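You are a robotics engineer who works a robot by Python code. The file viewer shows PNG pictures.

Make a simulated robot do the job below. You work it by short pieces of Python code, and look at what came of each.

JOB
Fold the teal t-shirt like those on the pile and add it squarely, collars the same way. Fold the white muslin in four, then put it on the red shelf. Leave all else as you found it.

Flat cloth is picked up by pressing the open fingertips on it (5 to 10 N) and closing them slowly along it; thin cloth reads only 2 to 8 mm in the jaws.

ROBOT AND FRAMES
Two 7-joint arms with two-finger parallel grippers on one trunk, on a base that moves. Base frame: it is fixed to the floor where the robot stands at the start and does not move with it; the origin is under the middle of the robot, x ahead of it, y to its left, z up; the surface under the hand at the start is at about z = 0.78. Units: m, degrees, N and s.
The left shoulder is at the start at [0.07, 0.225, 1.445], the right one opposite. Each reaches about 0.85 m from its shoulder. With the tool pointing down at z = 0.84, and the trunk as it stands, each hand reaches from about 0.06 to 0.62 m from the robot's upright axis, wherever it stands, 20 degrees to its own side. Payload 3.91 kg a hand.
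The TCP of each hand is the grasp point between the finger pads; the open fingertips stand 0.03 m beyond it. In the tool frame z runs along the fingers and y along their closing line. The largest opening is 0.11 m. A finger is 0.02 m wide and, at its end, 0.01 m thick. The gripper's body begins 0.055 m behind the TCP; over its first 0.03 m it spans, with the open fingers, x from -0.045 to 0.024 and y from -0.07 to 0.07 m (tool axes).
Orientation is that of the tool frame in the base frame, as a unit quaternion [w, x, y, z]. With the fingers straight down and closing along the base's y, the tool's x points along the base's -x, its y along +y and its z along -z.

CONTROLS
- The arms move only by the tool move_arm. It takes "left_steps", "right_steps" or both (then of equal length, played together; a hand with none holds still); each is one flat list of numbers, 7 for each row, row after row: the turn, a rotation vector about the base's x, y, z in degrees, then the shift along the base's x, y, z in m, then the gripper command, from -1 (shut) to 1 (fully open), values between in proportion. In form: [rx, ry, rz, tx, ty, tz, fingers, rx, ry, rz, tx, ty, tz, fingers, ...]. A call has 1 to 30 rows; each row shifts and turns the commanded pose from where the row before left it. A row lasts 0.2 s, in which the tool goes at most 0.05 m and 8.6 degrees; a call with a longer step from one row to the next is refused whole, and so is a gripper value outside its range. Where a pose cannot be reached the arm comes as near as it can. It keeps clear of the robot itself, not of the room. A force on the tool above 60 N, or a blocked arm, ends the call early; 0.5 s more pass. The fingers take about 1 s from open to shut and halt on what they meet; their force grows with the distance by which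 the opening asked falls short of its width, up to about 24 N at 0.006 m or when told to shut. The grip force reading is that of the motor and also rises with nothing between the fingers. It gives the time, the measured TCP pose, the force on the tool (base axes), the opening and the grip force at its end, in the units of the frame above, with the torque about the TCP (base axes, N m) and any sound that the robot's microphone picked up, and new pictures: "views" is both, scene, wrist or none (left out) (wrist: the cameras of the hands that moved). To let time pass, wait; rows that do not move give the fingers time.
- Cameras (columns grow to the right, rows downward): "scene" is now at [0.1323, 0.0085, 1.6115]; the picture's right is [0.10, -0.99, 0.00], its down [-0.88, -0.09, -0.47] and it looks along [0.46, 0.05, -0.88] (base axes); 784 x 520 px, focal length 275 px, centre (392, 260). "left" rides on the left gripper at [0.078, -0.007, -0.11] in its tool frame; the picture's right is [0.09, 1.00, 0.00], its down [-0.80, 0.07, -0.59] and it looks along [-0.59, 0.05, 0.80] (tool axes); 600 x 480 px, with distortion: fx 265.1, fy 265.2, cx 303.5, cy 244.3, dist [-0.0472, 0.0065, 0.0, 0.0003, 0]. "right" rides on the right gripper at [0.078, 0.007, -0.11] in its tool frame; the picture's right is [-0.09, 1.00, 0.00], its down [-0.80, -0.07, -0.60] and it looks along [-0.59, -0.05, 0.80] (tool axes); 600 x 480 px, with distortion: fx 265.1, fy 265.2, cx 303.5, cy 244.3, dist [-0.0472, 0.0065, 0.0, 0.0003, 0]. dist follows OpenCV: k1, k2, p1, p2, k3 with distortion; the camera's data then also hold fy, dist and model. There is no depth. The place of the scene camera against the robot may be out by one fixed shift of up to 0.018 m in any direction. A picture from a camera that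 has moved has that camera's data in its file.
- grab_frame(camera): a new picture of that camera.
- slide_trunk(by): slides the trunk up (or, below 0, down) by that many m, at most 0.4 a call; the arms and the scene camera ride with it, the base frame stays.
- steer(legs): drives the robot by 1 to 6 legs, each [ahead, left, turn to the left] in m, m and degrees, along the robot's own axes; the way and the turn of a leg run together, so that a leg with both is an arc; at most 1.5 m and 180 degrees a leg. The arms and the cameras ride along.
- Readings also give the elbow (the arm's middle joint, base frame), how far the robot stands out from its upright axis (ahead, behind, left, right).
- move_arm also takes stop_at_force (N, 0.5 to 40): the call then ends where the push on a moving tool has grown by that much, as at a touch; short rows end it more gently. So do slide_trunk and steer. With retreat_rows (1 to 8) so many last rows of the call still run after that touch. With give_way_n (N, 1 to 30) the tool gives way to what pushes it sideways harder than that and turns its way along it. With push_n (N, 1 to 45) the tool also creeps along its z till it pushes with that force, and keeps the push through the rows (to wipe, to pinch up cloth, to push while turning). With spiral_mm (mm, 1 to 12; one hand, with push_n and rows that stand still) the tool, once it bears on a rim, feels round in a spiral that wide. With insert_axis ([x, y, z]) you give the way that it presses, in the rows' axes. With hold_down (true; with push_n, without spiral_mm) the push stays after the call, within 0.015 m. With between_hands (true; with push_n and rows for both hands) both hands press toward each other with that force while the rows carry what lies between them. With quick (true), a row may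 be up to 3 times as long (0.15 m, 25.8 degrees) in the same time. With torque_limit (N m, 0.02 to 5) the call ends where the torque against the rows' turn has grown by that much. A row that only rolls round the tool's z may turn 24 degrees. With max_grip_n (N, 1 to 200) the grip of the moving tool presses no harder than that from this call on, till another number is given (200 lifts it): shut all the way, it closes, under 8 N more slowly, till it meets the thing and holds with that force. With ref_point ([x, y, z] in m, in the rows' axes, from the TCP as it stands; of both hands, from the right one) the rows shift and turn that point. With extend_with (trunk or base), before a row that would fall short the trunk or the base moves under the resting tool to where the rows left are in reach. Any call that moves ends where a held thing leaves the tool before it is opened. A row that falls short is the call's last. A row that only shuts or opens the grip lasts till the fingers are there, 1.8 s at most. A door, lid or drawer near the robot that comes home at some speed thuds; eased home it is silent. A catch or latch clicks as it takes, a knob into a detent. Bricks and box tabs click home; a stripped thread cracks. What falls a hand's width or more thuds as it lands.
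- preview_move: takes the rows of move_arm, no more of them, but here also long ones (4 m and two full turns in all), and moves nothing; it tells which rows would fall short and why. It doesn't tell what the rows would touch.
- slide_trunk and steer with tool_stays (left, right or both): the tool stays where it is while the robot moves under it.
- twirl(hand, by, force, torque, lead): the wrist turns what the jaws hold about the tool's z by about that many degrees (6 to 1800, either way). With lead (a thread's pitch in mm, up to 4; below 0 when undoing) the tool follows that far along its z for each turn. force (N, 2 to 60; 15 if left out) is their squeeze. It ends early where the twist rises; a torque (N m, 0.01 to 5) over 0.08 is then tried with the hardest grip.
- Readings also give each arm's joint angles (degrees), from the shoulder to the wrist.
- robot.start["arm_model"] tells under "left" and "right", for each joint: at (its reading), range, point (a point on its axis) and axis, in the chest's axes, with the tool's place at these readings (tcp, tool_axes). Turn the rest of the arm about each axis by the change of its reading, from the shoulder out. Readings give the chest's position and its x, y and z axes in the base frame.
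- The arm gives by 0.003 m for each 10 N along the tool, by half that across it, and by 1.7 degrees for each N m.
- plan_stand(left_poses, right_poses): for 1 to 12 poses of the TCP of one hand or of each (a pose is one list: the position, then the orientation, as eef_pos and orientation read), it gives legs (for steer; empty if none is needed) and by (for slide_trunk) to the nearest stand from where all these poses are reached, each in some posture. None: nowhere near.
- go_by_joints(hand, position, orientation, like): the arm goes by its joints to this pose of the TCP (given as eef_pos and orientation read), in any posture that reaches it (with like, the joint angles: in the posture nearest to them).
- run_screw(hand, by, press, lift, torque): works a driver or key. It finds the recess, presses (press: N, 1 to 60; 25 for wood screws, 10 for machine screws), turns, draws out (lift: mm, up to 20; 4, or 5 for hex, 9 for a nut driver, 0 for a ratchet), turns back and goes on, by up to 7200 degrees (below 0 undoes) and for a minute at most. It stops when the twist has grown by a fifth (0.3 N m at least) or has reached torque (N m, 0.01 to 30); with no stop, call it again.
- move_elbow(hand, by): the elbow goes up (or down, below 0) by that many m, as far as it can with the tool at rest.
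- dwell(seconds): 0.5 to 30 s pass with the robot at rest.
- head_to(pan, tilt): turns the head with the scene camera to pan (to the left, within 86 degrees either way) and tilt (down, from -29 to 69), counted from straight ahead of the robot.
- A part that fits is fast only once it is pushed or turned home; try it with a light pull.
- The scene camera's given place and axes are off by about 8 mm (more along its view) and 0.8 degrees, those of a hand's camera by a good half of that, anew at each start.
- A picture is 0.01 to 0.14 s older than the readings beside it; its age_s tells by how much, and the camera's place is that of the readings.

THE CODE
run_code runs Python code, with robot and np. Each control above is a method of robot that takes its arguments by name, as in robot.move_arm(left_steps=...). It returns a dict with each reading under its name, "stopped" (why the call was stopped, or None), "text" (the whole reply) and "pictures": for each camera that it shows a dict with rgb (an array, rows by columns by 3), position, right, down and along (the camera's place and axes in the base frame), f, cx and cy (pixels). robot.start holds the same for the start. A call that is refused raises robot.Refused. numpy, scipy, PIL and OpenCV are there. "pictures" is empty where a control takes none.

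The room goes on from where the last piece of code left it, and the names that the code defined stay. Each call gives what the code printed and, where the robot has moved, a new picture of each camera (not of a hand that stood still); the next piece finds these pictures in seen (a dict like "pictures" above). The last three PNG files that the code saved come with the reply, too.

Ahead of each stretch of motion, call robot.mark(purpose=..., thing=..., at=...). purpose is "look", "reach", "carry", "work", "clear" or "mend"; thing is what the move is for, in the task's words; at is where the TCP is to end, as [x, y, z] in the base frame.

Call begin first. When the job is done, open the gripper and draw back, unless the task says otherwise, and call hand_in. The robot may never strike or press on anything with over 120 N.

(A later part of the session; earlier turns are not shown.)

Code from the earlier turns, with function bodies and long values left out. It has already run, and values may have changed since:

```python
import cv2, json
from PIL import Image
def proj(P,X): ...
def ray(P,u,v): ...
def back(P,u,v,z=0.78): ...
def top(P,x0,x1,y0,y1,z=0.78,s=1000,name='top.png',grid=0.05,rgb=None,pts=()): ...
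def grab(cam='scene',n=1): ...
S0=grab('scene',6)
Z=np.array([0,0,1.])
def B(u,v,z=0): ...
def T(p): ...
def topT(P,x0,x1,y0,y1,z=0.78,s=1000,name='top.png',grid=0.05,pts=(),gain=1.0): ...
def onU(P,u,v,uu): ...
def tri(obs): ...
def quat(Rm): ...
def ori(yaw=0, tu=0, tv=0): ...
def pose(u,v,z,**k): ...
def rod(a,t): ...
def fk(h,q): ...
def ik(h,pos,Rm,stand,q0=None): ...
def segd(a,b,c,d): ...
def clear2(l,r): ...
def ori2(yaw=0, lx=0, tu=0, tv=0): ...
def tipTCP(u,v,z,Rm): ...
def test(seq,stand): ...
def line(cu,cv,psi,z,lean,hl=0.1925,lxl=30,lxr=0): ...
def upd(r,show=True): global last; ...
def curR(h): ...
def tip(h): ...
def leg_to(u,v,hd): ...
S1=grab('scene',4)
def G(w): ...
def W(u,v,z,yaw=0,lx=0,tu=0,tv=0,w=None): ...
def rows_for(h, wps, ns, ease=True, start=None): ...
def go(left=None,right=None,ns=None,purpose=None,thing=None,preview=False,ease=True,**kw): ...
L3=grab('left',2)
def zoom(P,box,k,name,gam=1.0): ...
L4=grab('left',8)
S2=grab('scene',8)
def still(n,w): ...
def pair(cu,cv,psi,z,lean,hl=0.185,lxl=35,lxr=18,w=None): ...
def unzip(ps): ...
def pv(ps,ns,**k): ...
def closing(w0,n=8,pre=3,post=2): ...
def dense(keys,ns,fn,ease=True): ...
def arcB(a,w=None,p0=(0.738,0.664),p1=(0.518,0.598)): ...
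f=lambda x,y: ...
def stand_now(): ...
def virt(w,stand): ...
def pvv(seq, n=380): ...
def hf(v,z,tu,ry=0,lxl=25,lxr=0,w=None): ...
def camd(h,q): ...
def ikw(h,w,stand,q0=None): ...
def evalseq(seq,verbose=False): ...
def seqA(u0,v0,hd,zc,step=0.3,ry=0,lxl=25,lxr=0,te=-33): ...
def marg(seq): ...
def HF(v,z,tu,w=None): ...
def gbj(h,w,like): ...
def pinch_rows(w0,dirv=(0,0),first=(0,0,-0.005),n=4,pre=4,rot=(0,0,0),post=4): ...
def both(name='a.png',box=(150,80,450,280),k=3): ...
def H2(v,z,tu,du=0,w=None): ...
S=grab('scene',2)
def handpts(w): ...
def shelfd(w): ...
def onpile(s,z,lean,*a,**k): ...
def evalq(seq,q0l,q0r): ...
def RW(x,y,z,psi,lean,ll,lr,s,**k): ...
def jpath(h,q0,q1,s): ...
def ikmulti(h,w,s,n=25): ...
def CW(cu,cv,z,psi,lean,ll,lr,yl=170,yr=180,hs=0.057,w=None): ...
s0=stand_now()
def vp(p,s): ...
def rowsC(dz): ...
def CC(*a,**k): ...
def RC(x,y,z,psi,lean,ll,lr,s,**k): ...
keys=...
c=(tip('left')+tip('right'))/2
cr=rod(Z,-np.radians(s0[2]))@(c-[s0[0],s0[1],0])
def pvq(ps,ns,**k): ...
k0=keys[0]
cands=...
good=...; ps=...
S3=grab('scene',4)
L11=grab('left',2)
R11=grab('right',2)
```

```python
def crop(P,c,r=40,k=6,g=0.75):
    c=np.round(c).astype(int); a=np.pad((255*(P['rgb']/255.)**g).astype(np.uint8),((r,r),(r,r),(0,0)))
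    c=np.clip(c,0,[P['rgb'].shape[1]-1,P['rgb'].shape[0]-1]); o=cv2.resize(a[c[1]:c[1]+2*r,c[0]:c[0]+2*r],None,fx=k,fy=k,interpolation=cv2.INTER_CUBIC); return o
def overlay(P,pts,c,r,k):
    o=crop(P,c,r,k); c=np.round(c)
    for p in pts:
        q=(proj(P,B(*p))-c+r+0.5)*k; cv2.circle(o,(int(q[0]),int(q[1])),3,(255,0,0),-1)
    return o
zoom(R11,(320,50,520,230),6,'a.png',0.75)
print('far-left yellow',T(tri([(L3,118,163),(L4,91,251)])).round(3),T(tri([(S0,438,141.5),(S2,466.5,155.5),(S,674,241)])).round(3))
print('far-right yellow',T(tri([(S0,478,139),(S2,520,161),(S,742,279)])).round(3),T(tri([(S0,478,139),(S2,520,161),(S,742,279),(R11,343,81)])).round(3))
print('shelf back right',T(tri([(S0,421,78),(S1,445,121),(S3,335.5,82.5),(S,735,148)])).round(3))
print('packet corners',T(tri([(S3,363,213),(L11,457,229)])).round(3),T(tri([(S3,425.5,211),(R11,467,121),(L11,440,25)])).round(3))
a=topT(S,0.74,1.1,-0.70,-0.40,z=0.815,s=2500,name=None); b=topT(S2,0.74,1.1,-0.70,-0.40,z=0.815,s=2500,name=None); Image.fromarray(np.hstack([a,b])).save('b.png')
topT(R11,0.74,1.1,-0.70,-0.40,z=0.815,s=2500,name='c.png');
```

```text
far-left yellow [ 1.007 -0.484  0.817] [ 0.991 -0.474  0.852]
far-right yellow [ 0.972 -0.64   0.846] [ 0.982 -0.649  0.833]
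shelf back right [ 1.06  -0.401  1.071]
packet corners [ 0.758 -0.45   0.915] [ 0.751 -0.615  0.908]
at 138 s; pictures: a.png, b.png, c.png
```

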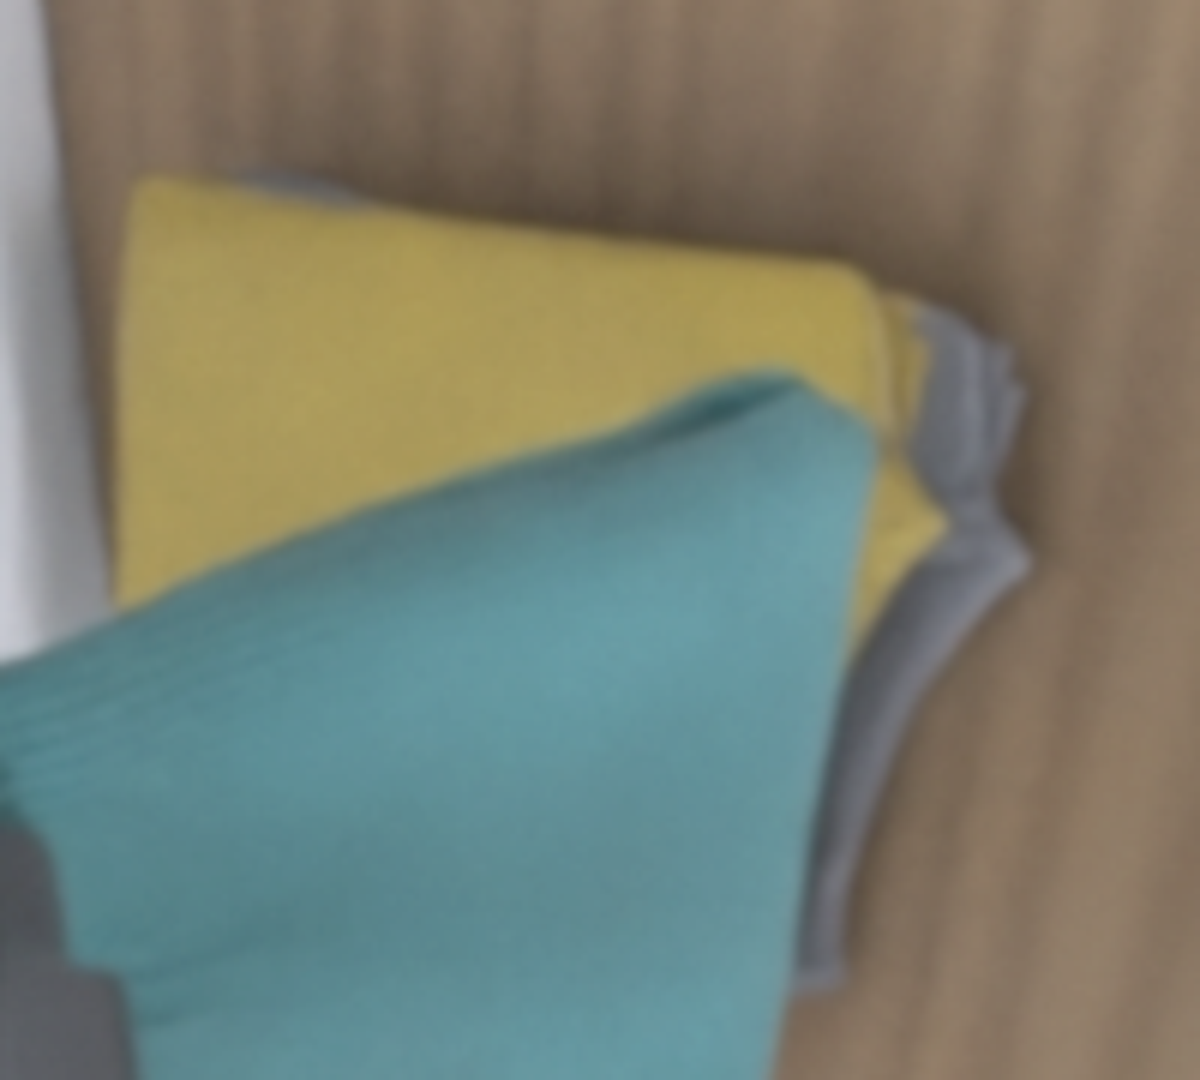

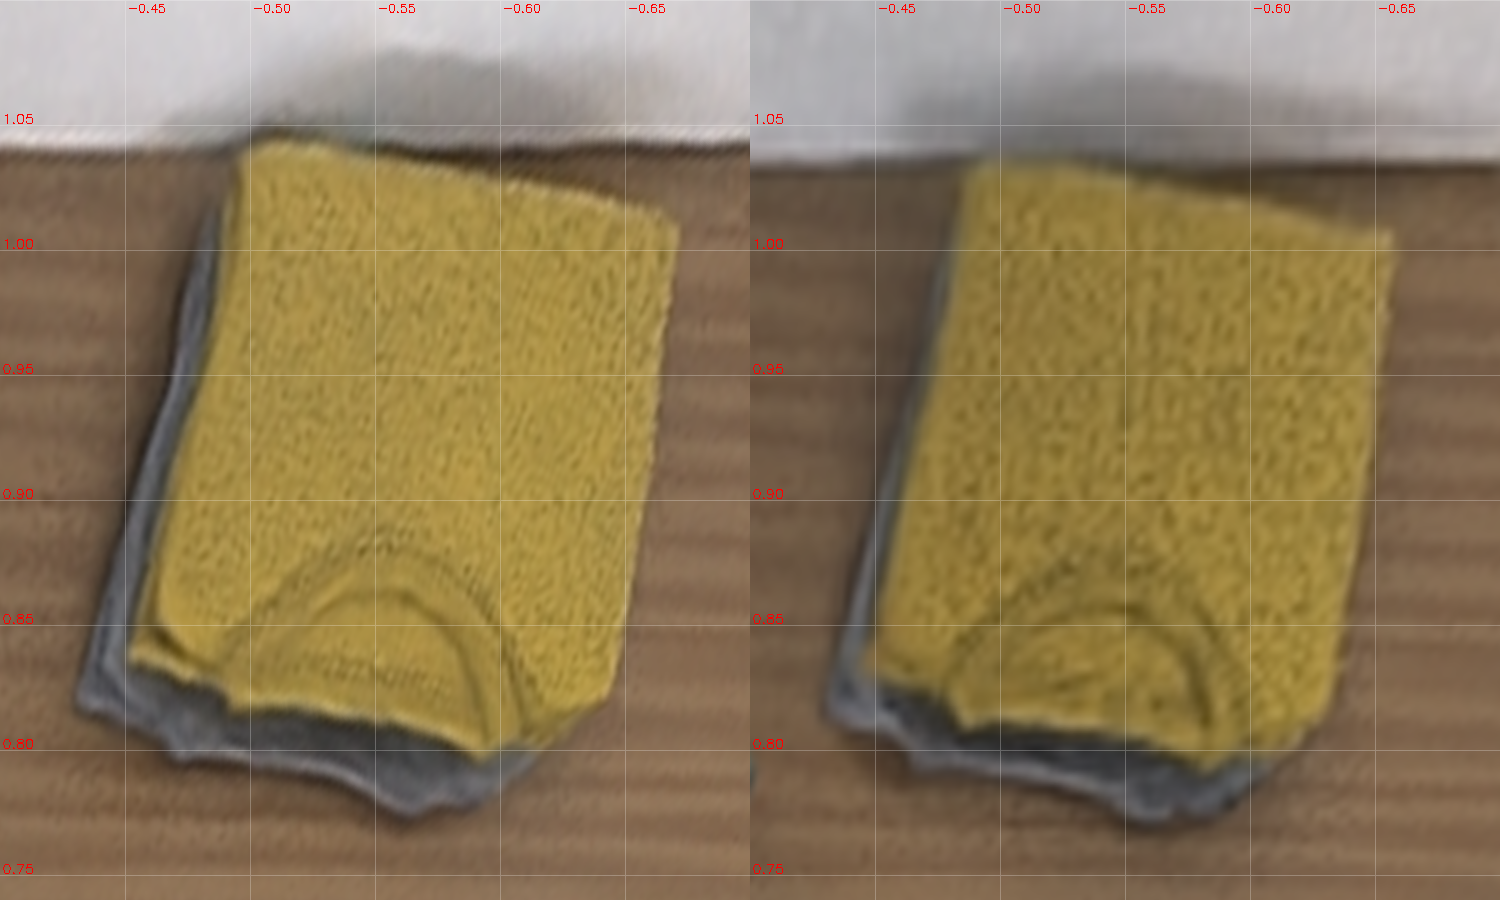

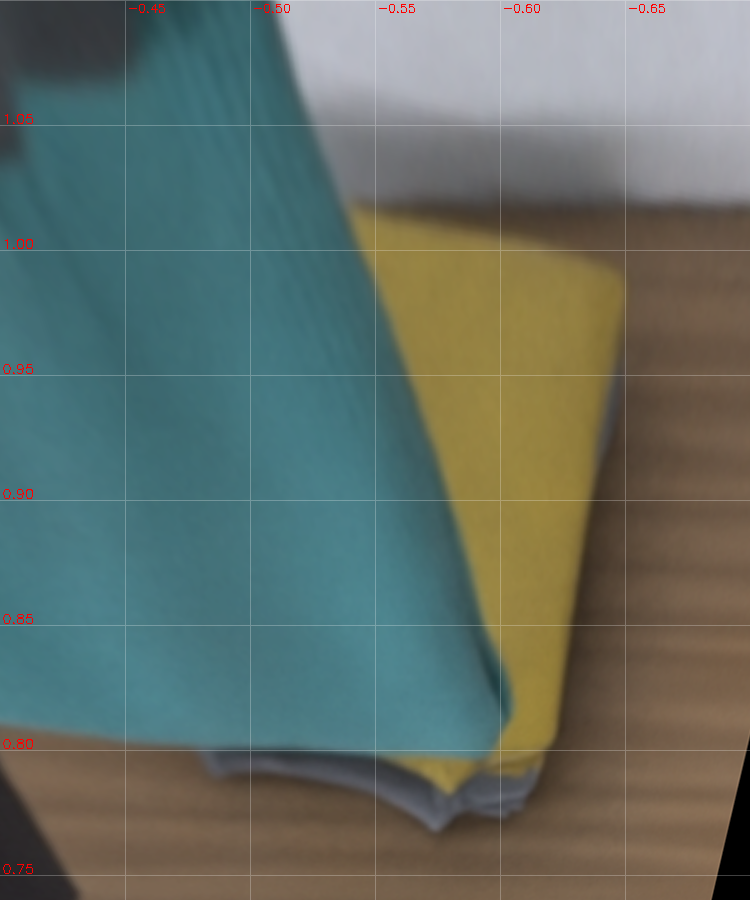

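```python
PA=np.array([np.cos(np.radians(-9.5)),np.sin(np.radians(-9.5))]); PB=np.array([-PA[1],PA[0]]); PC=np.array([0.894,-0.550])
def OP(s,t,z,lean,a,psi=-102,w=None): c=PC+PA*s+PB*t; return CC(c[0],c[1],z,psi,lean,a,27-a,w=w)
c=(tip('left')+tip('right'))[:2]/2-PC; k0=(c@PA,c@PB,1.05,55,22,-99.9); print(k0)
ka=[k0,(-0.04,-0.008,1.048,55,6,-101),(0.05,-0.012,1.04,54,-3,-102),(0.115,-0.012,1.02,52,-4,-102)]
kb=[ka[-1],(0.108,-0.012,0.995,52,-4,-102),(0.068,-0.01,0.978,51,-4,-102),(0.023,-0.008,0.948,50,-4,-102),(-0.018,-0.006,0.91,49,-2,-102),(-0.048,-0.004,0.87,47,4,-102),(-0.066,-0.003,0.843,45,10,-102)]
pa=dense(ka,[5,5,6],OP); pb=dense(kb,[3,4,4,4,4,5],OP)
print('shelf',np.round([shelfd(p[0]) for p in pa+pb],3)); print('max u',max(handpts(p[i])[:,0].max() for p in pa+pb for i in (0,1)))
ok=pv(pa+pb[1::2],[1]*28,ease=False)
if ok and min(shelfd(p[0]) for p in pa)>0.015:
    go(*unzip(pa),[1]*len(pa),'carry','teal t-shirt',ease=False)
    zoom(grab('scene',2),(280,60,520,260),5,'b.png',0.8); zoom(grab('right',2),(260,30,560,280),4,'a.png',0.75)
```

```text
(np.float64(-0.12031242192631245), np.float64(-0.014949764263278119), 1.05, 55, 22, -99.9)
shelf [0.109 0.101 0.09  0.08  0.071 0.064 0.055 0.042 0.038 0.04  0.034 0.031
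 0.032 0.033 0.033 0.033 0.033 0.033 0.033 0.033 0.035 0.04  0.041 0.042
 0.047 0.048 0.046 0.044 0.046 0.051 0.058 0.054 0.049 0.043 0.04  0.037
 0.034 0.032 0.031 0.03 ]
max u 1.0170853275922482
every row is in reach
left rows 16 max step 0.022 m 3.7 deg
right rows 16 max step 0.022 m 3.7 deg
t 142.8 stopped None
left tip(T) [ 1.0165 -0.5256  1.0245] F [1.2, -1.5, 0.2] w 0.0065 ff 9.5 q [55.6, 3.0, -35.5, 47.9, -7.8, -53.8, 120.8]
right tip(T) [ 0.9928 -0.635   1.0198] F [-0.9, 2.4, -2.4] w 0.0065 ff 15.6 q [51.5, -7.1, 0.6, 39.9, -27.6, -35.3, -72.5]
stand [ 0.186 -0.482] -9.9 chest z 1.3166
at 143 s; pictures: scene, right, left, b.png, a.png
```

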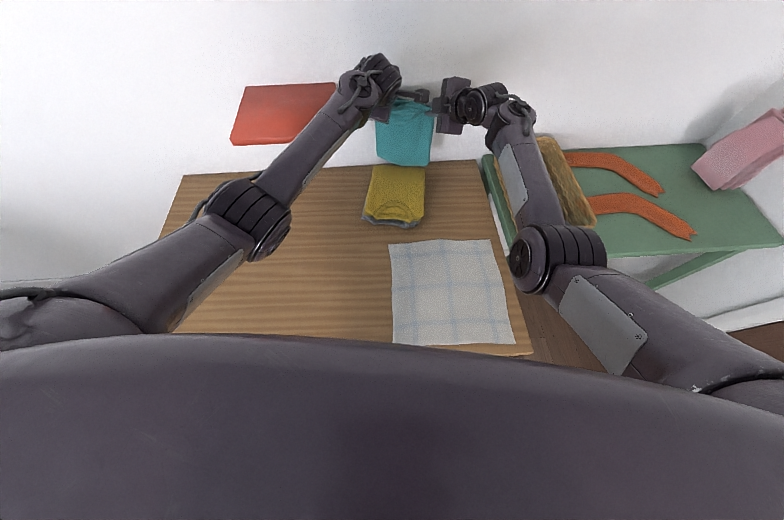

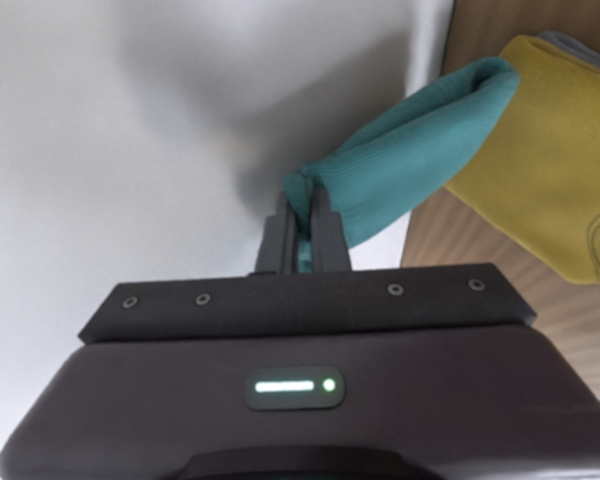

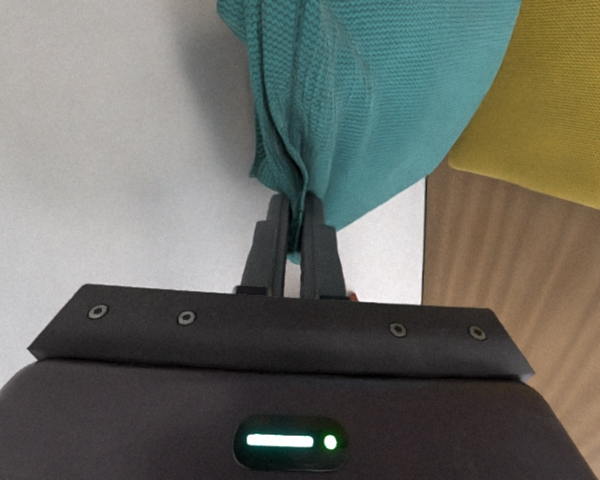

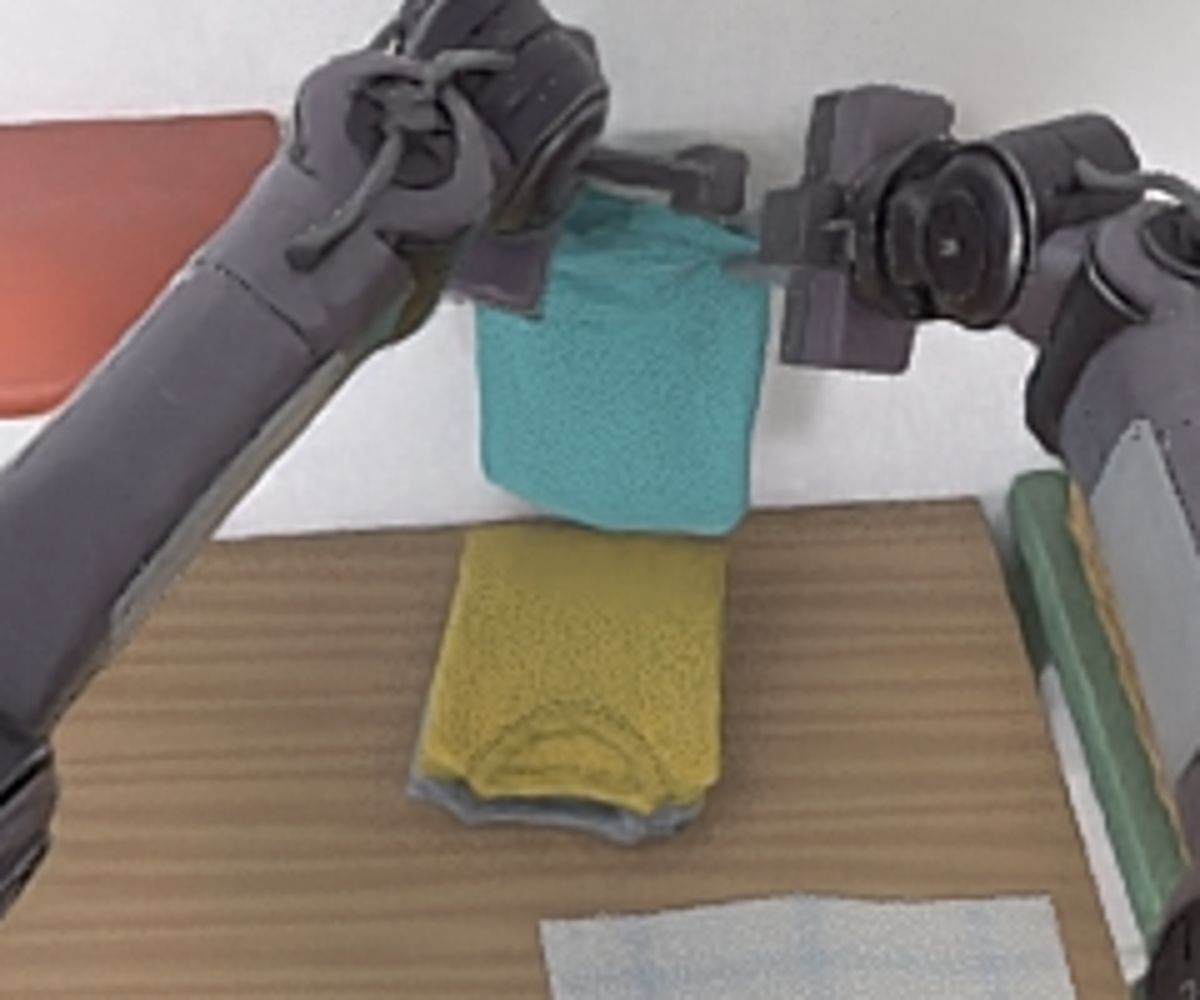

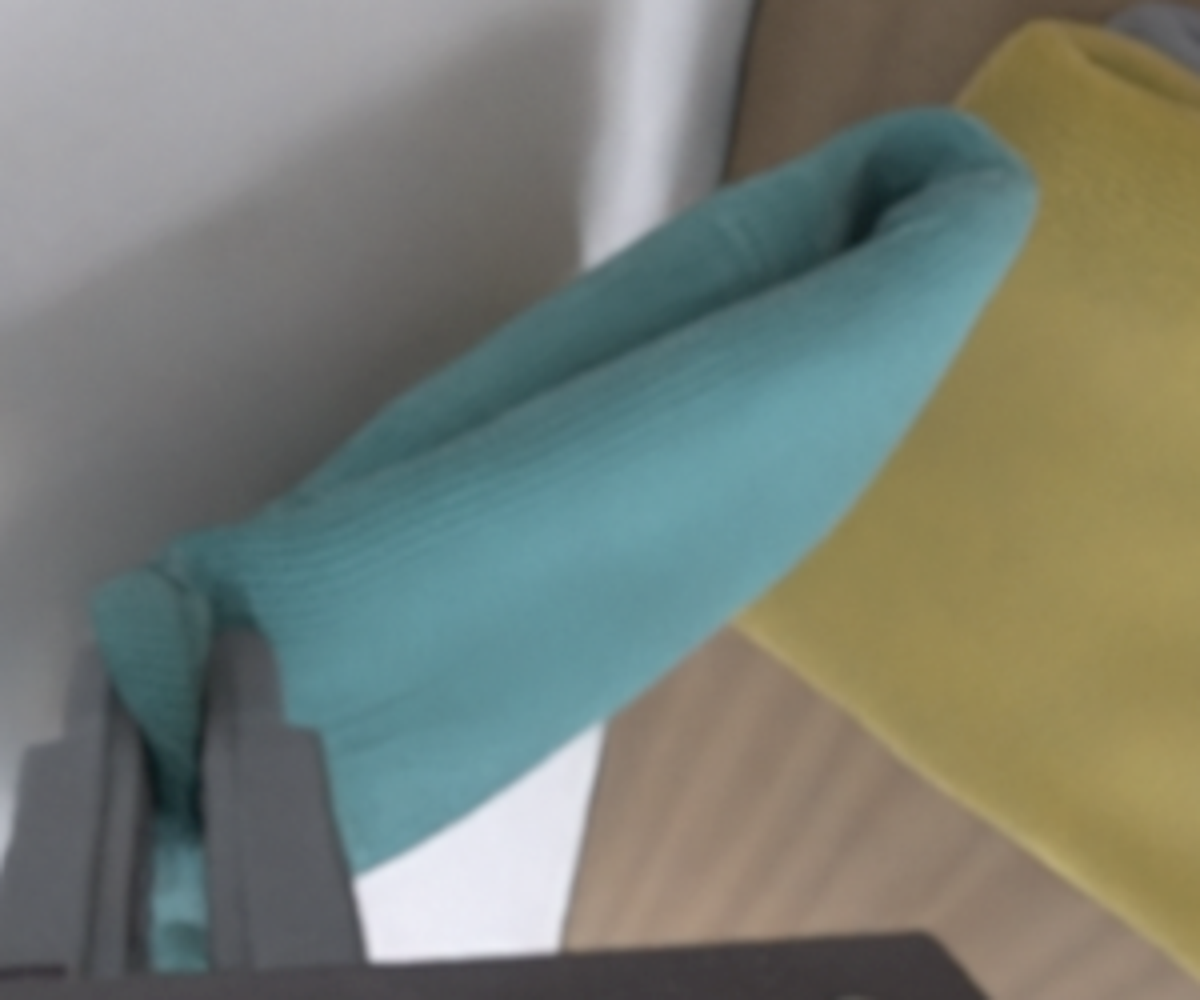

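```python
S4=grab('scene',4); L12=grab('left',2); R12=grab('right',2)
print('teal R',T(tri([(S4,425,166),(R12,519,75)])).round(3),' yellow far R',T(tri([(S4,425.5,167.5),(R12,519,36)])).round(3),T(tri([(R11,343,81),(R12,519,36)])).round(3))
print('yellow far L',T(tri([(S4,373,165.5),(L12,448,165)])).round(3),T(tri([(L3,118,163),(L4,91,251),(L12,448,165)])).round(3))
print('teal L',T(tri([(S4,377,155),(L12,427,176)])).round(3), onU(S4,377,155,1.03).round(3))
print('wall', T(back(L12,425,200,0.781)).round(3),T(back(R12,445,50,0.781)).round(3))
topT(S4,0.74,1.1,-0.70,-0.40,z=0.825,s=2500,name='b.png');
```

```text
teal R [ 0.964 -0.646  0.862]  yellow far R [ 0.983 -0.654  0.836] [ 0.987 -0.648  0.815]
yellow far L [ 1.019 -0.484  0.825] [ 1.015 -0.487  0.816]
teal L [ 1.012 -0.496  0.877] [ 1.03  -0.498  0.859]
wall [ 1.065 -0.418  0.781] [ 1.063 -0.611  0.781]
at 143 s; pictures: b.png
```

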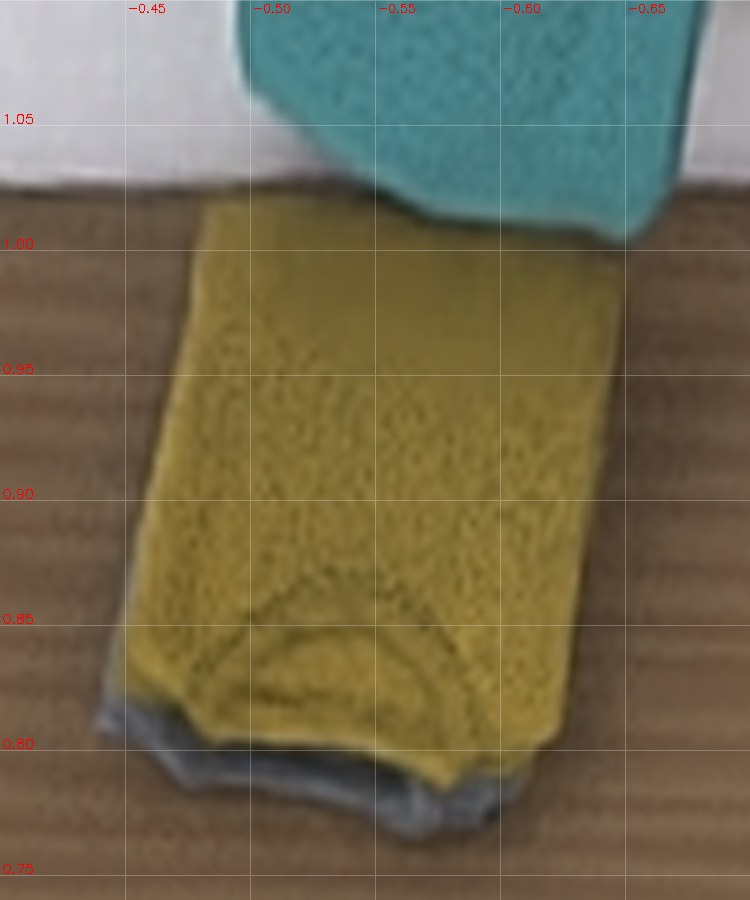

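```python
kb=[(0.115,-0.012,1.02,52,-4,-102),(0.116,-0.01,0.988,52,-4,-102),(0.075,-0.009,0.968,51,-4,-102),(0.028,-0.007,0.938,50,-3,-102),(-0.012,-0.005,0.903,49,1,-102)]
pb=dense(kb,[4,4,4,5],OP); print(np.round([shelfd(p[0]) for p in pb],3))
if pv(pb,[1]*len(pb),ease=False):
    go(*unzip(pb),[1]*len(pb),'carry','teal t-shirt',ease=False)
    zoom(grab('scene',2),(280,60,520,260),5,'b.png',0.8); zoom(grab('right',2),(160,0,560,280),3,'a.png',0.75)
```

```text
[0.033 0.032 0.032 0.031 0.031 0.032 0.039 0.045 0.047 0.043 0.041 0.043
 0.041 0.043 0.047 0.051 0.053]
every row is in reach
left rows 17 max step 0.016 m 1.1 deg
right rows 17 max step 0.016 m 1.1 deg
t 147.9 stopped None
left tip(T) [ 0.894  -0.498   0.9073] F [2.6, -0.8, 2.5] w 0.0065 ff 9.5 q [30.1, 15.1, -37.3, 75.9, -7.1, -53.9, 125.4]
right tip(T) [ 0.8693 -0.6075  0.9032] F [1.3, 0.7, -0.7] w 0.0065 ff 15.5 q [20.3, -6.8, -8.4, 70.5, -18.6, -38.6, -72.4]
stand [ 0.186 -0.482] -9.9 chest z 1.316
at 148 s; pictures: scene, right, left, b.png, a.png
```

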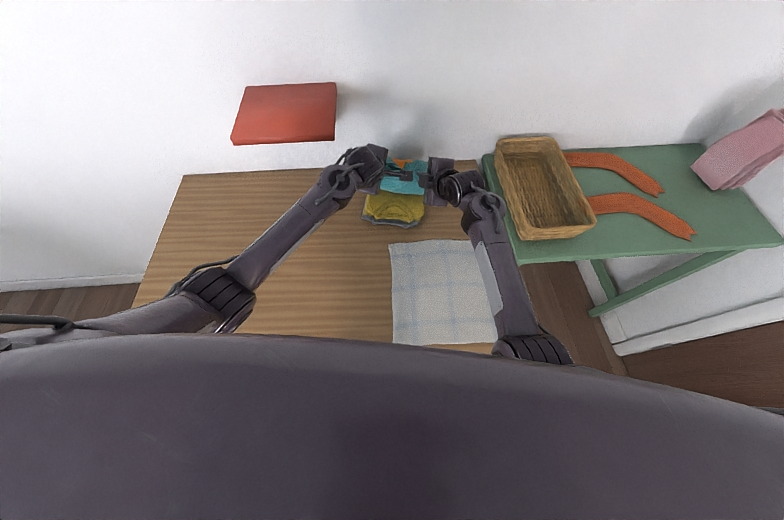

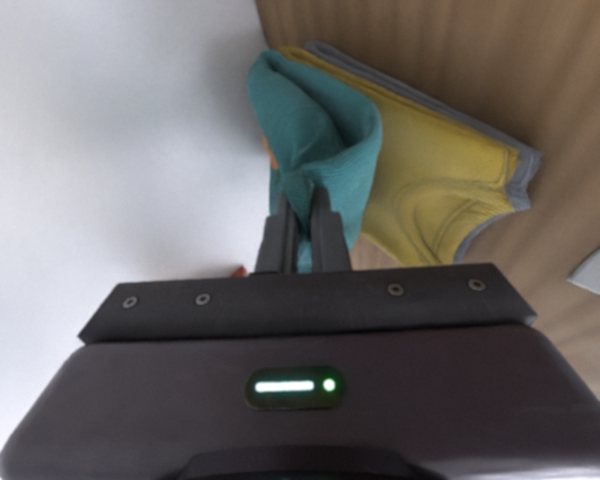

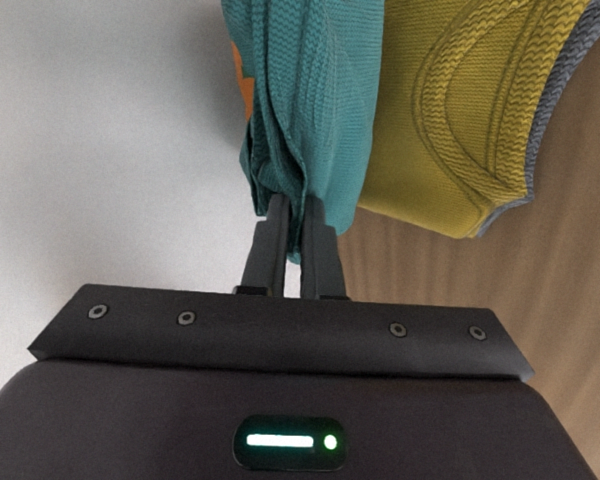

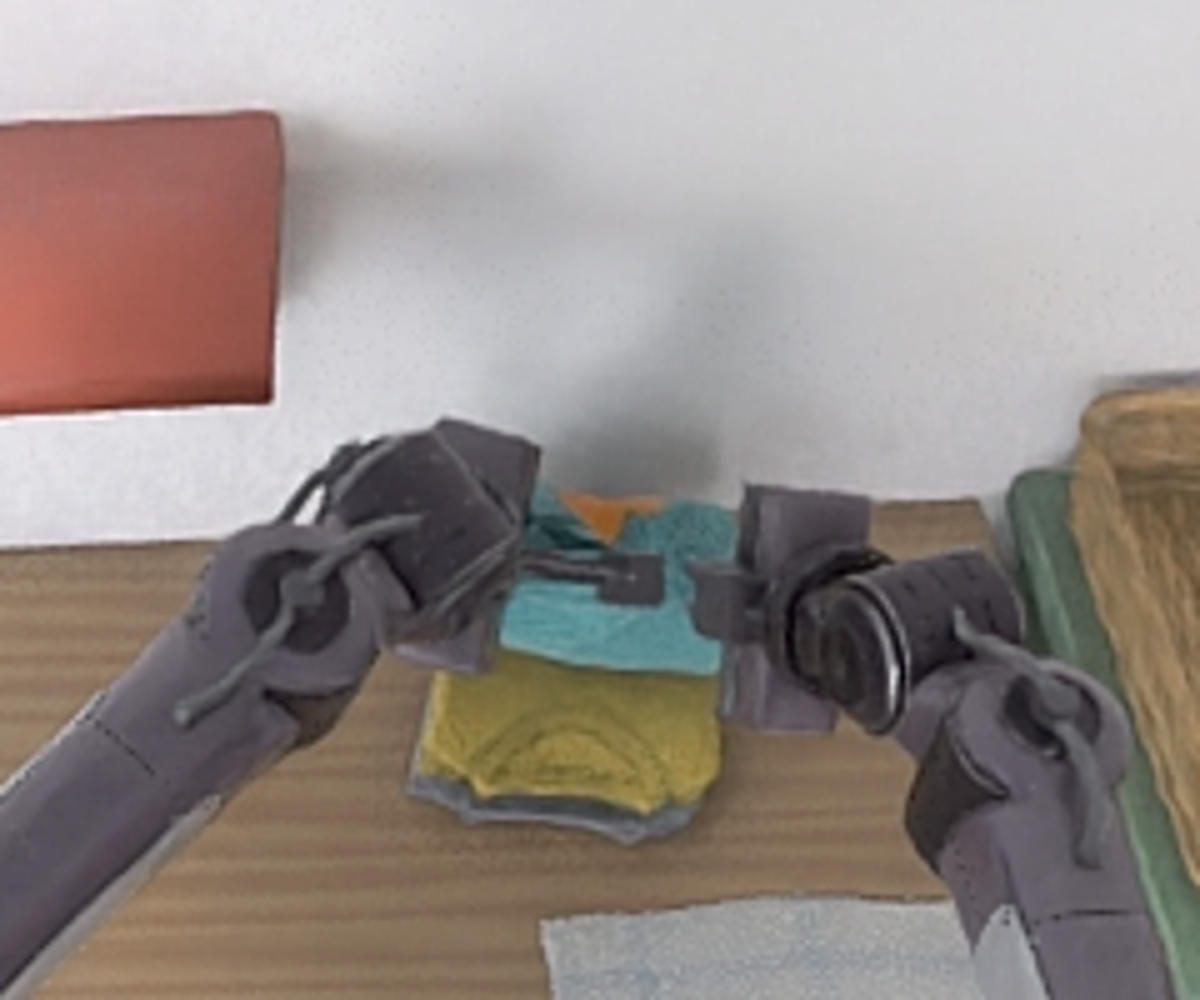

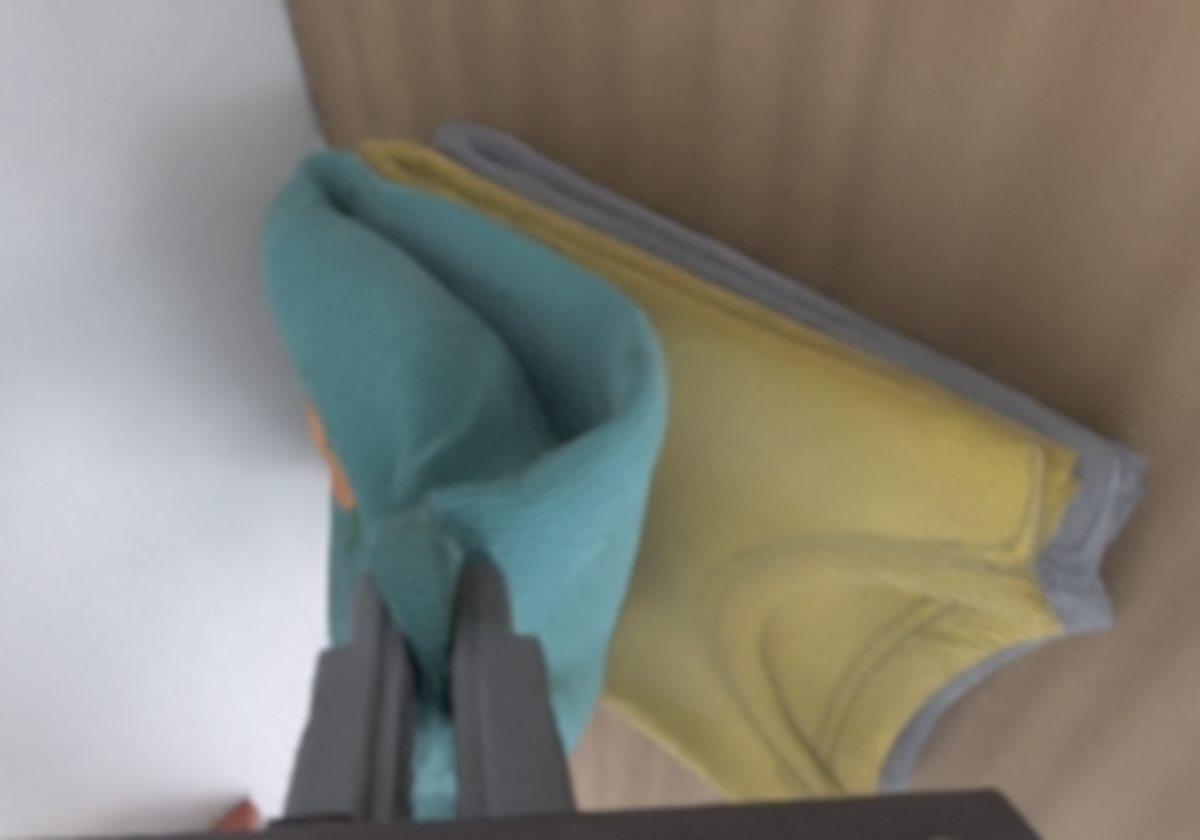

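```python
kb=[(-0.012,-0.005,0.903,49,1,-102),(-0.045,-0.004,0.872,48,6,-102),(-0.064,-0.003,0.846,47,11,-102)]
pb=dense(kb,[5,6],OP); print(np.round([shelfd(p[0]) for p in pb],3))
if pv(pb,[1]*len(pb),ease=False):
    go(*unzip(pb),[1]*len(pb),'carry','teal t-shirt',ease=False)
    S5=grab('scene',3); topT(S5,0.72,1.1,-0.72,-0.38,z=0.835,s=2500,name='b.png'); zoom(grab('right',2),(60,0,460,280),3,'a.png',0.75); zoom(grab('left',2),(60,0,460,280),3,'c.png',0.75)
```

```text
[0.052 0.05  0.044 0.04  0.037 0.035 0.033 0.032 0.03  0.029 0.029]
every row is in reach
left rows 11 max step 0.012 m 1.3 deg
right rows 11 max step 0.012 m 1.3 deg
t 151.1 stopped None
left tip(T) [ 0.8418 -0.4875  0.8502] F [2.4, 0.7, 2.9] w 0.0065 ff 9.7 q [19.4, 18.7, -30.6, 79.6, -17.7, -41.9, 127.1]
right tip(T) [ 0.8194 -0.5972  0.8462] F [-0.1, 0.7, 1.0] w 0.0065 ff 15.7 q [11.5, -6.0, -20.1, 74.5, 2.9, -38.1, -77.8]
stand [ 0.186 -0.482] -9.9 chest z 1.3164
at 151 s; pictures: scene, right, left, b.png, a.png, c.png
```

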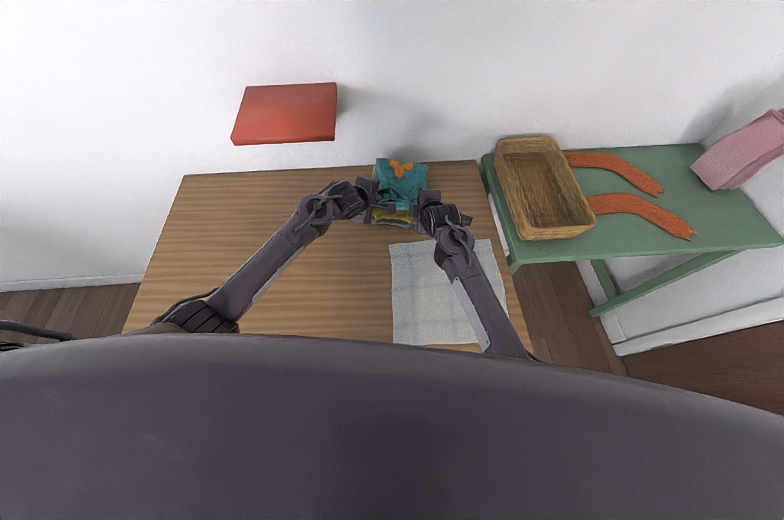

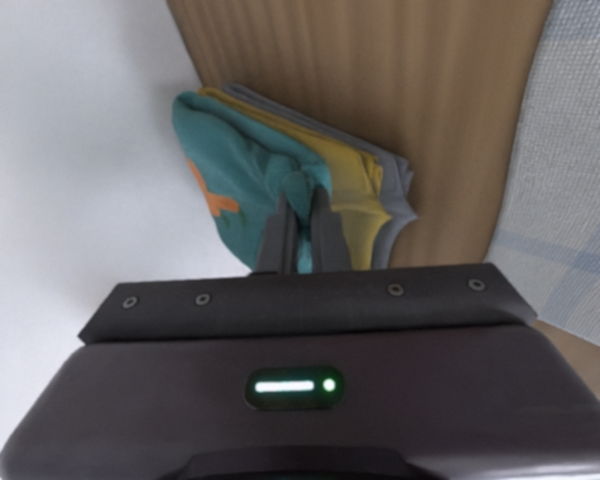

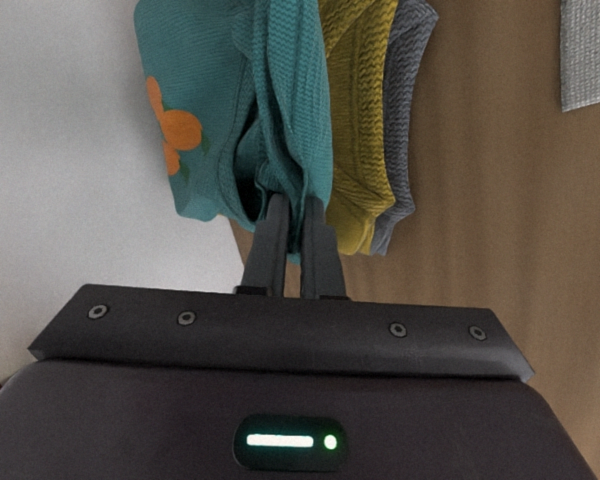

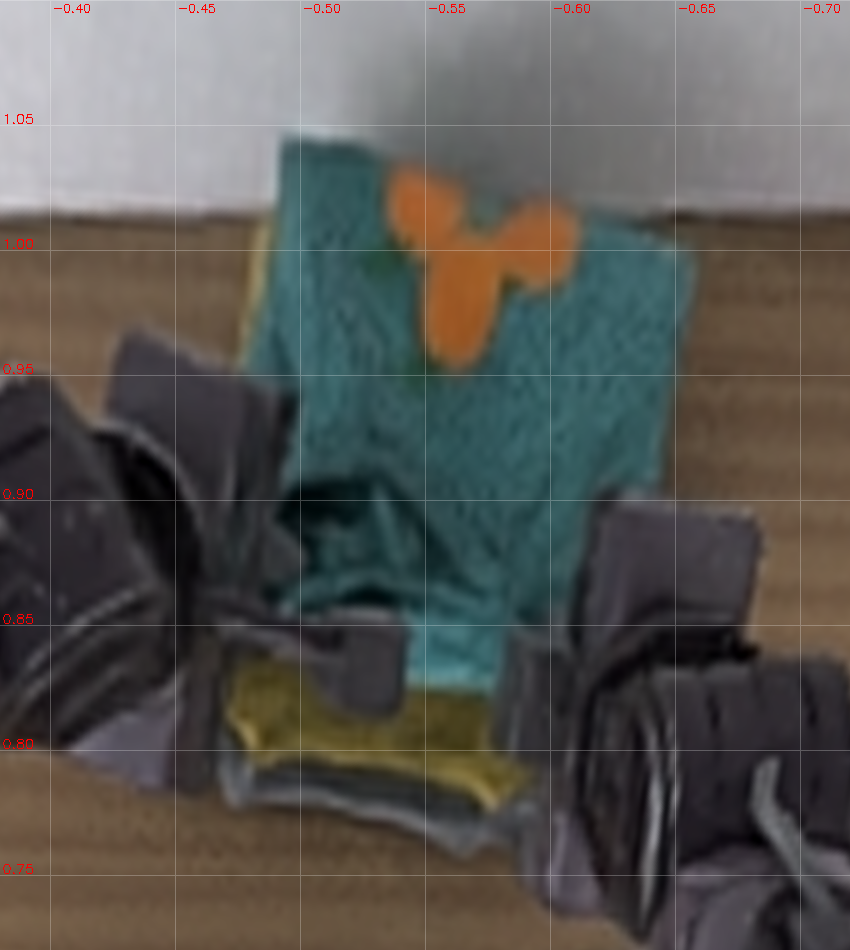

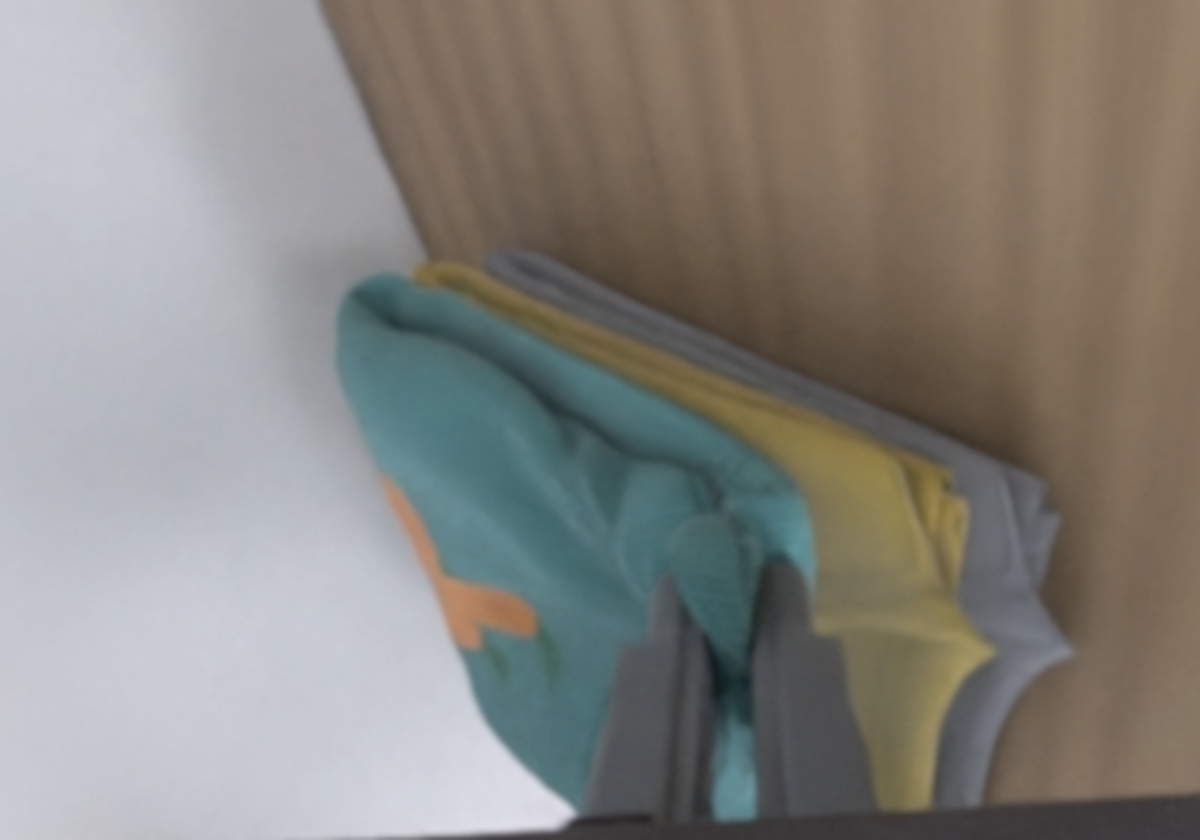

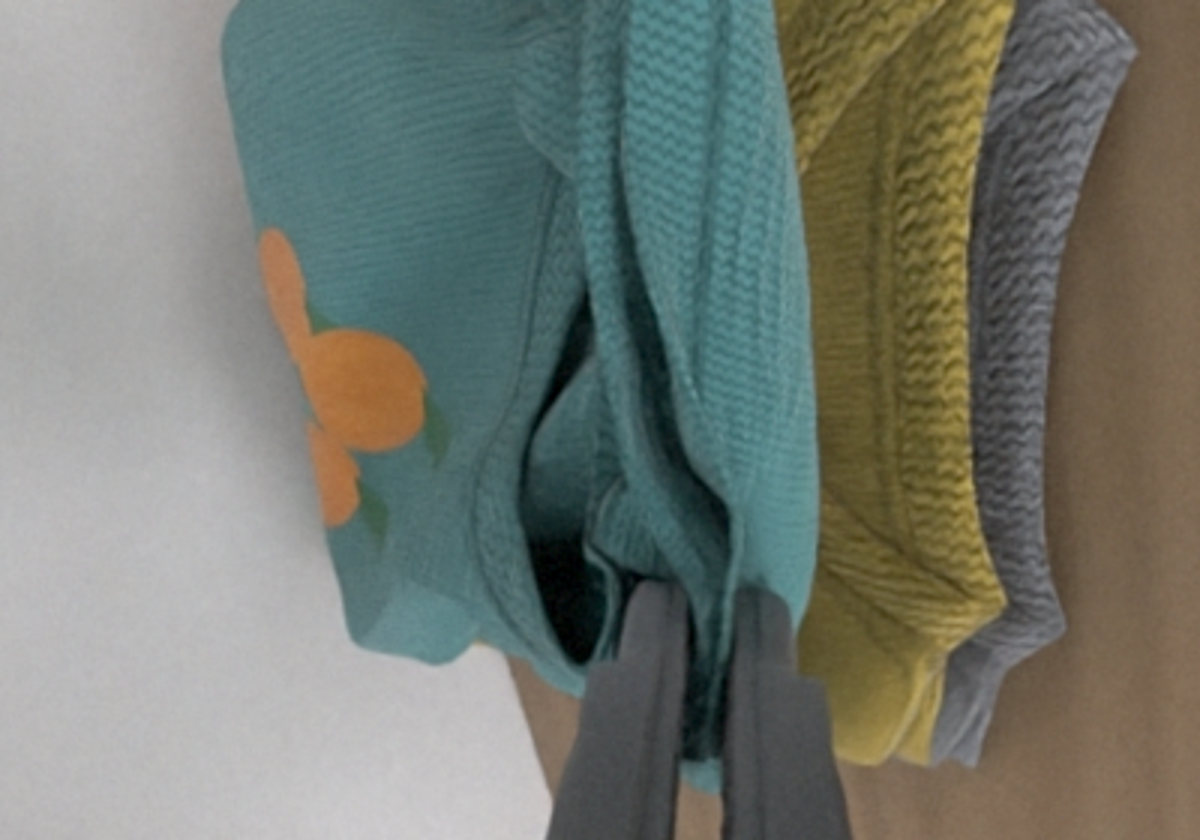

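```python
kb=[(-0.064,-0.003,0.846,47,11,-102),(-0.083,-0.002,0.843,50,15,-101)]
pb=dense(kb,[5],OP); print(np.round([shelfd(p[0]) for p in pb],3))
if pv(pb,[1]*len(pb),ease=False):
    go(*unzip(pb),[1]*len(pb),'carry','teal t-shirt',ease=False)
    S5=grab('scene',3); topT(S5,0.72,1.1,-0.72,-0.38,z=0.835,s=2500,name='b.png'); zoom(grab('right',2),(60,0,460,280),3,'a.png',0.75); zoom(grab('left',2),(60,0,460,280),3,'c.png',0.75)
```

```text
[0.03  0.033 0.039 0.043 0.045]
every row is in reach
left rows 5 max step 0.007 m 1.4 deg
right rows 5 max step 0.006 m 1.4 deg
t 153.2 stopped None
left tip(T) [ 0.8226 -0.4834  0.8468] F [3.9, 0.8, 2.7] w 0.0065 ff 9.7 q [14.5, 21.4, -30.1, 83.6, -16.6, -36.2, 126.1]
right tip(T) [ 0.8016 -0.5936  0.8431] F [0.9, 1.5, -1.2] w 0.0065 ff 15.8 q [8.1, -4.8, -25.6, 77.3, 11.8, -35.3, -80.2]
stand [ 0.186 -0.482] -9.9 chest z 1.3164
at 153 s; pictures: scene, right, left, b.png, a.png, c.png
```

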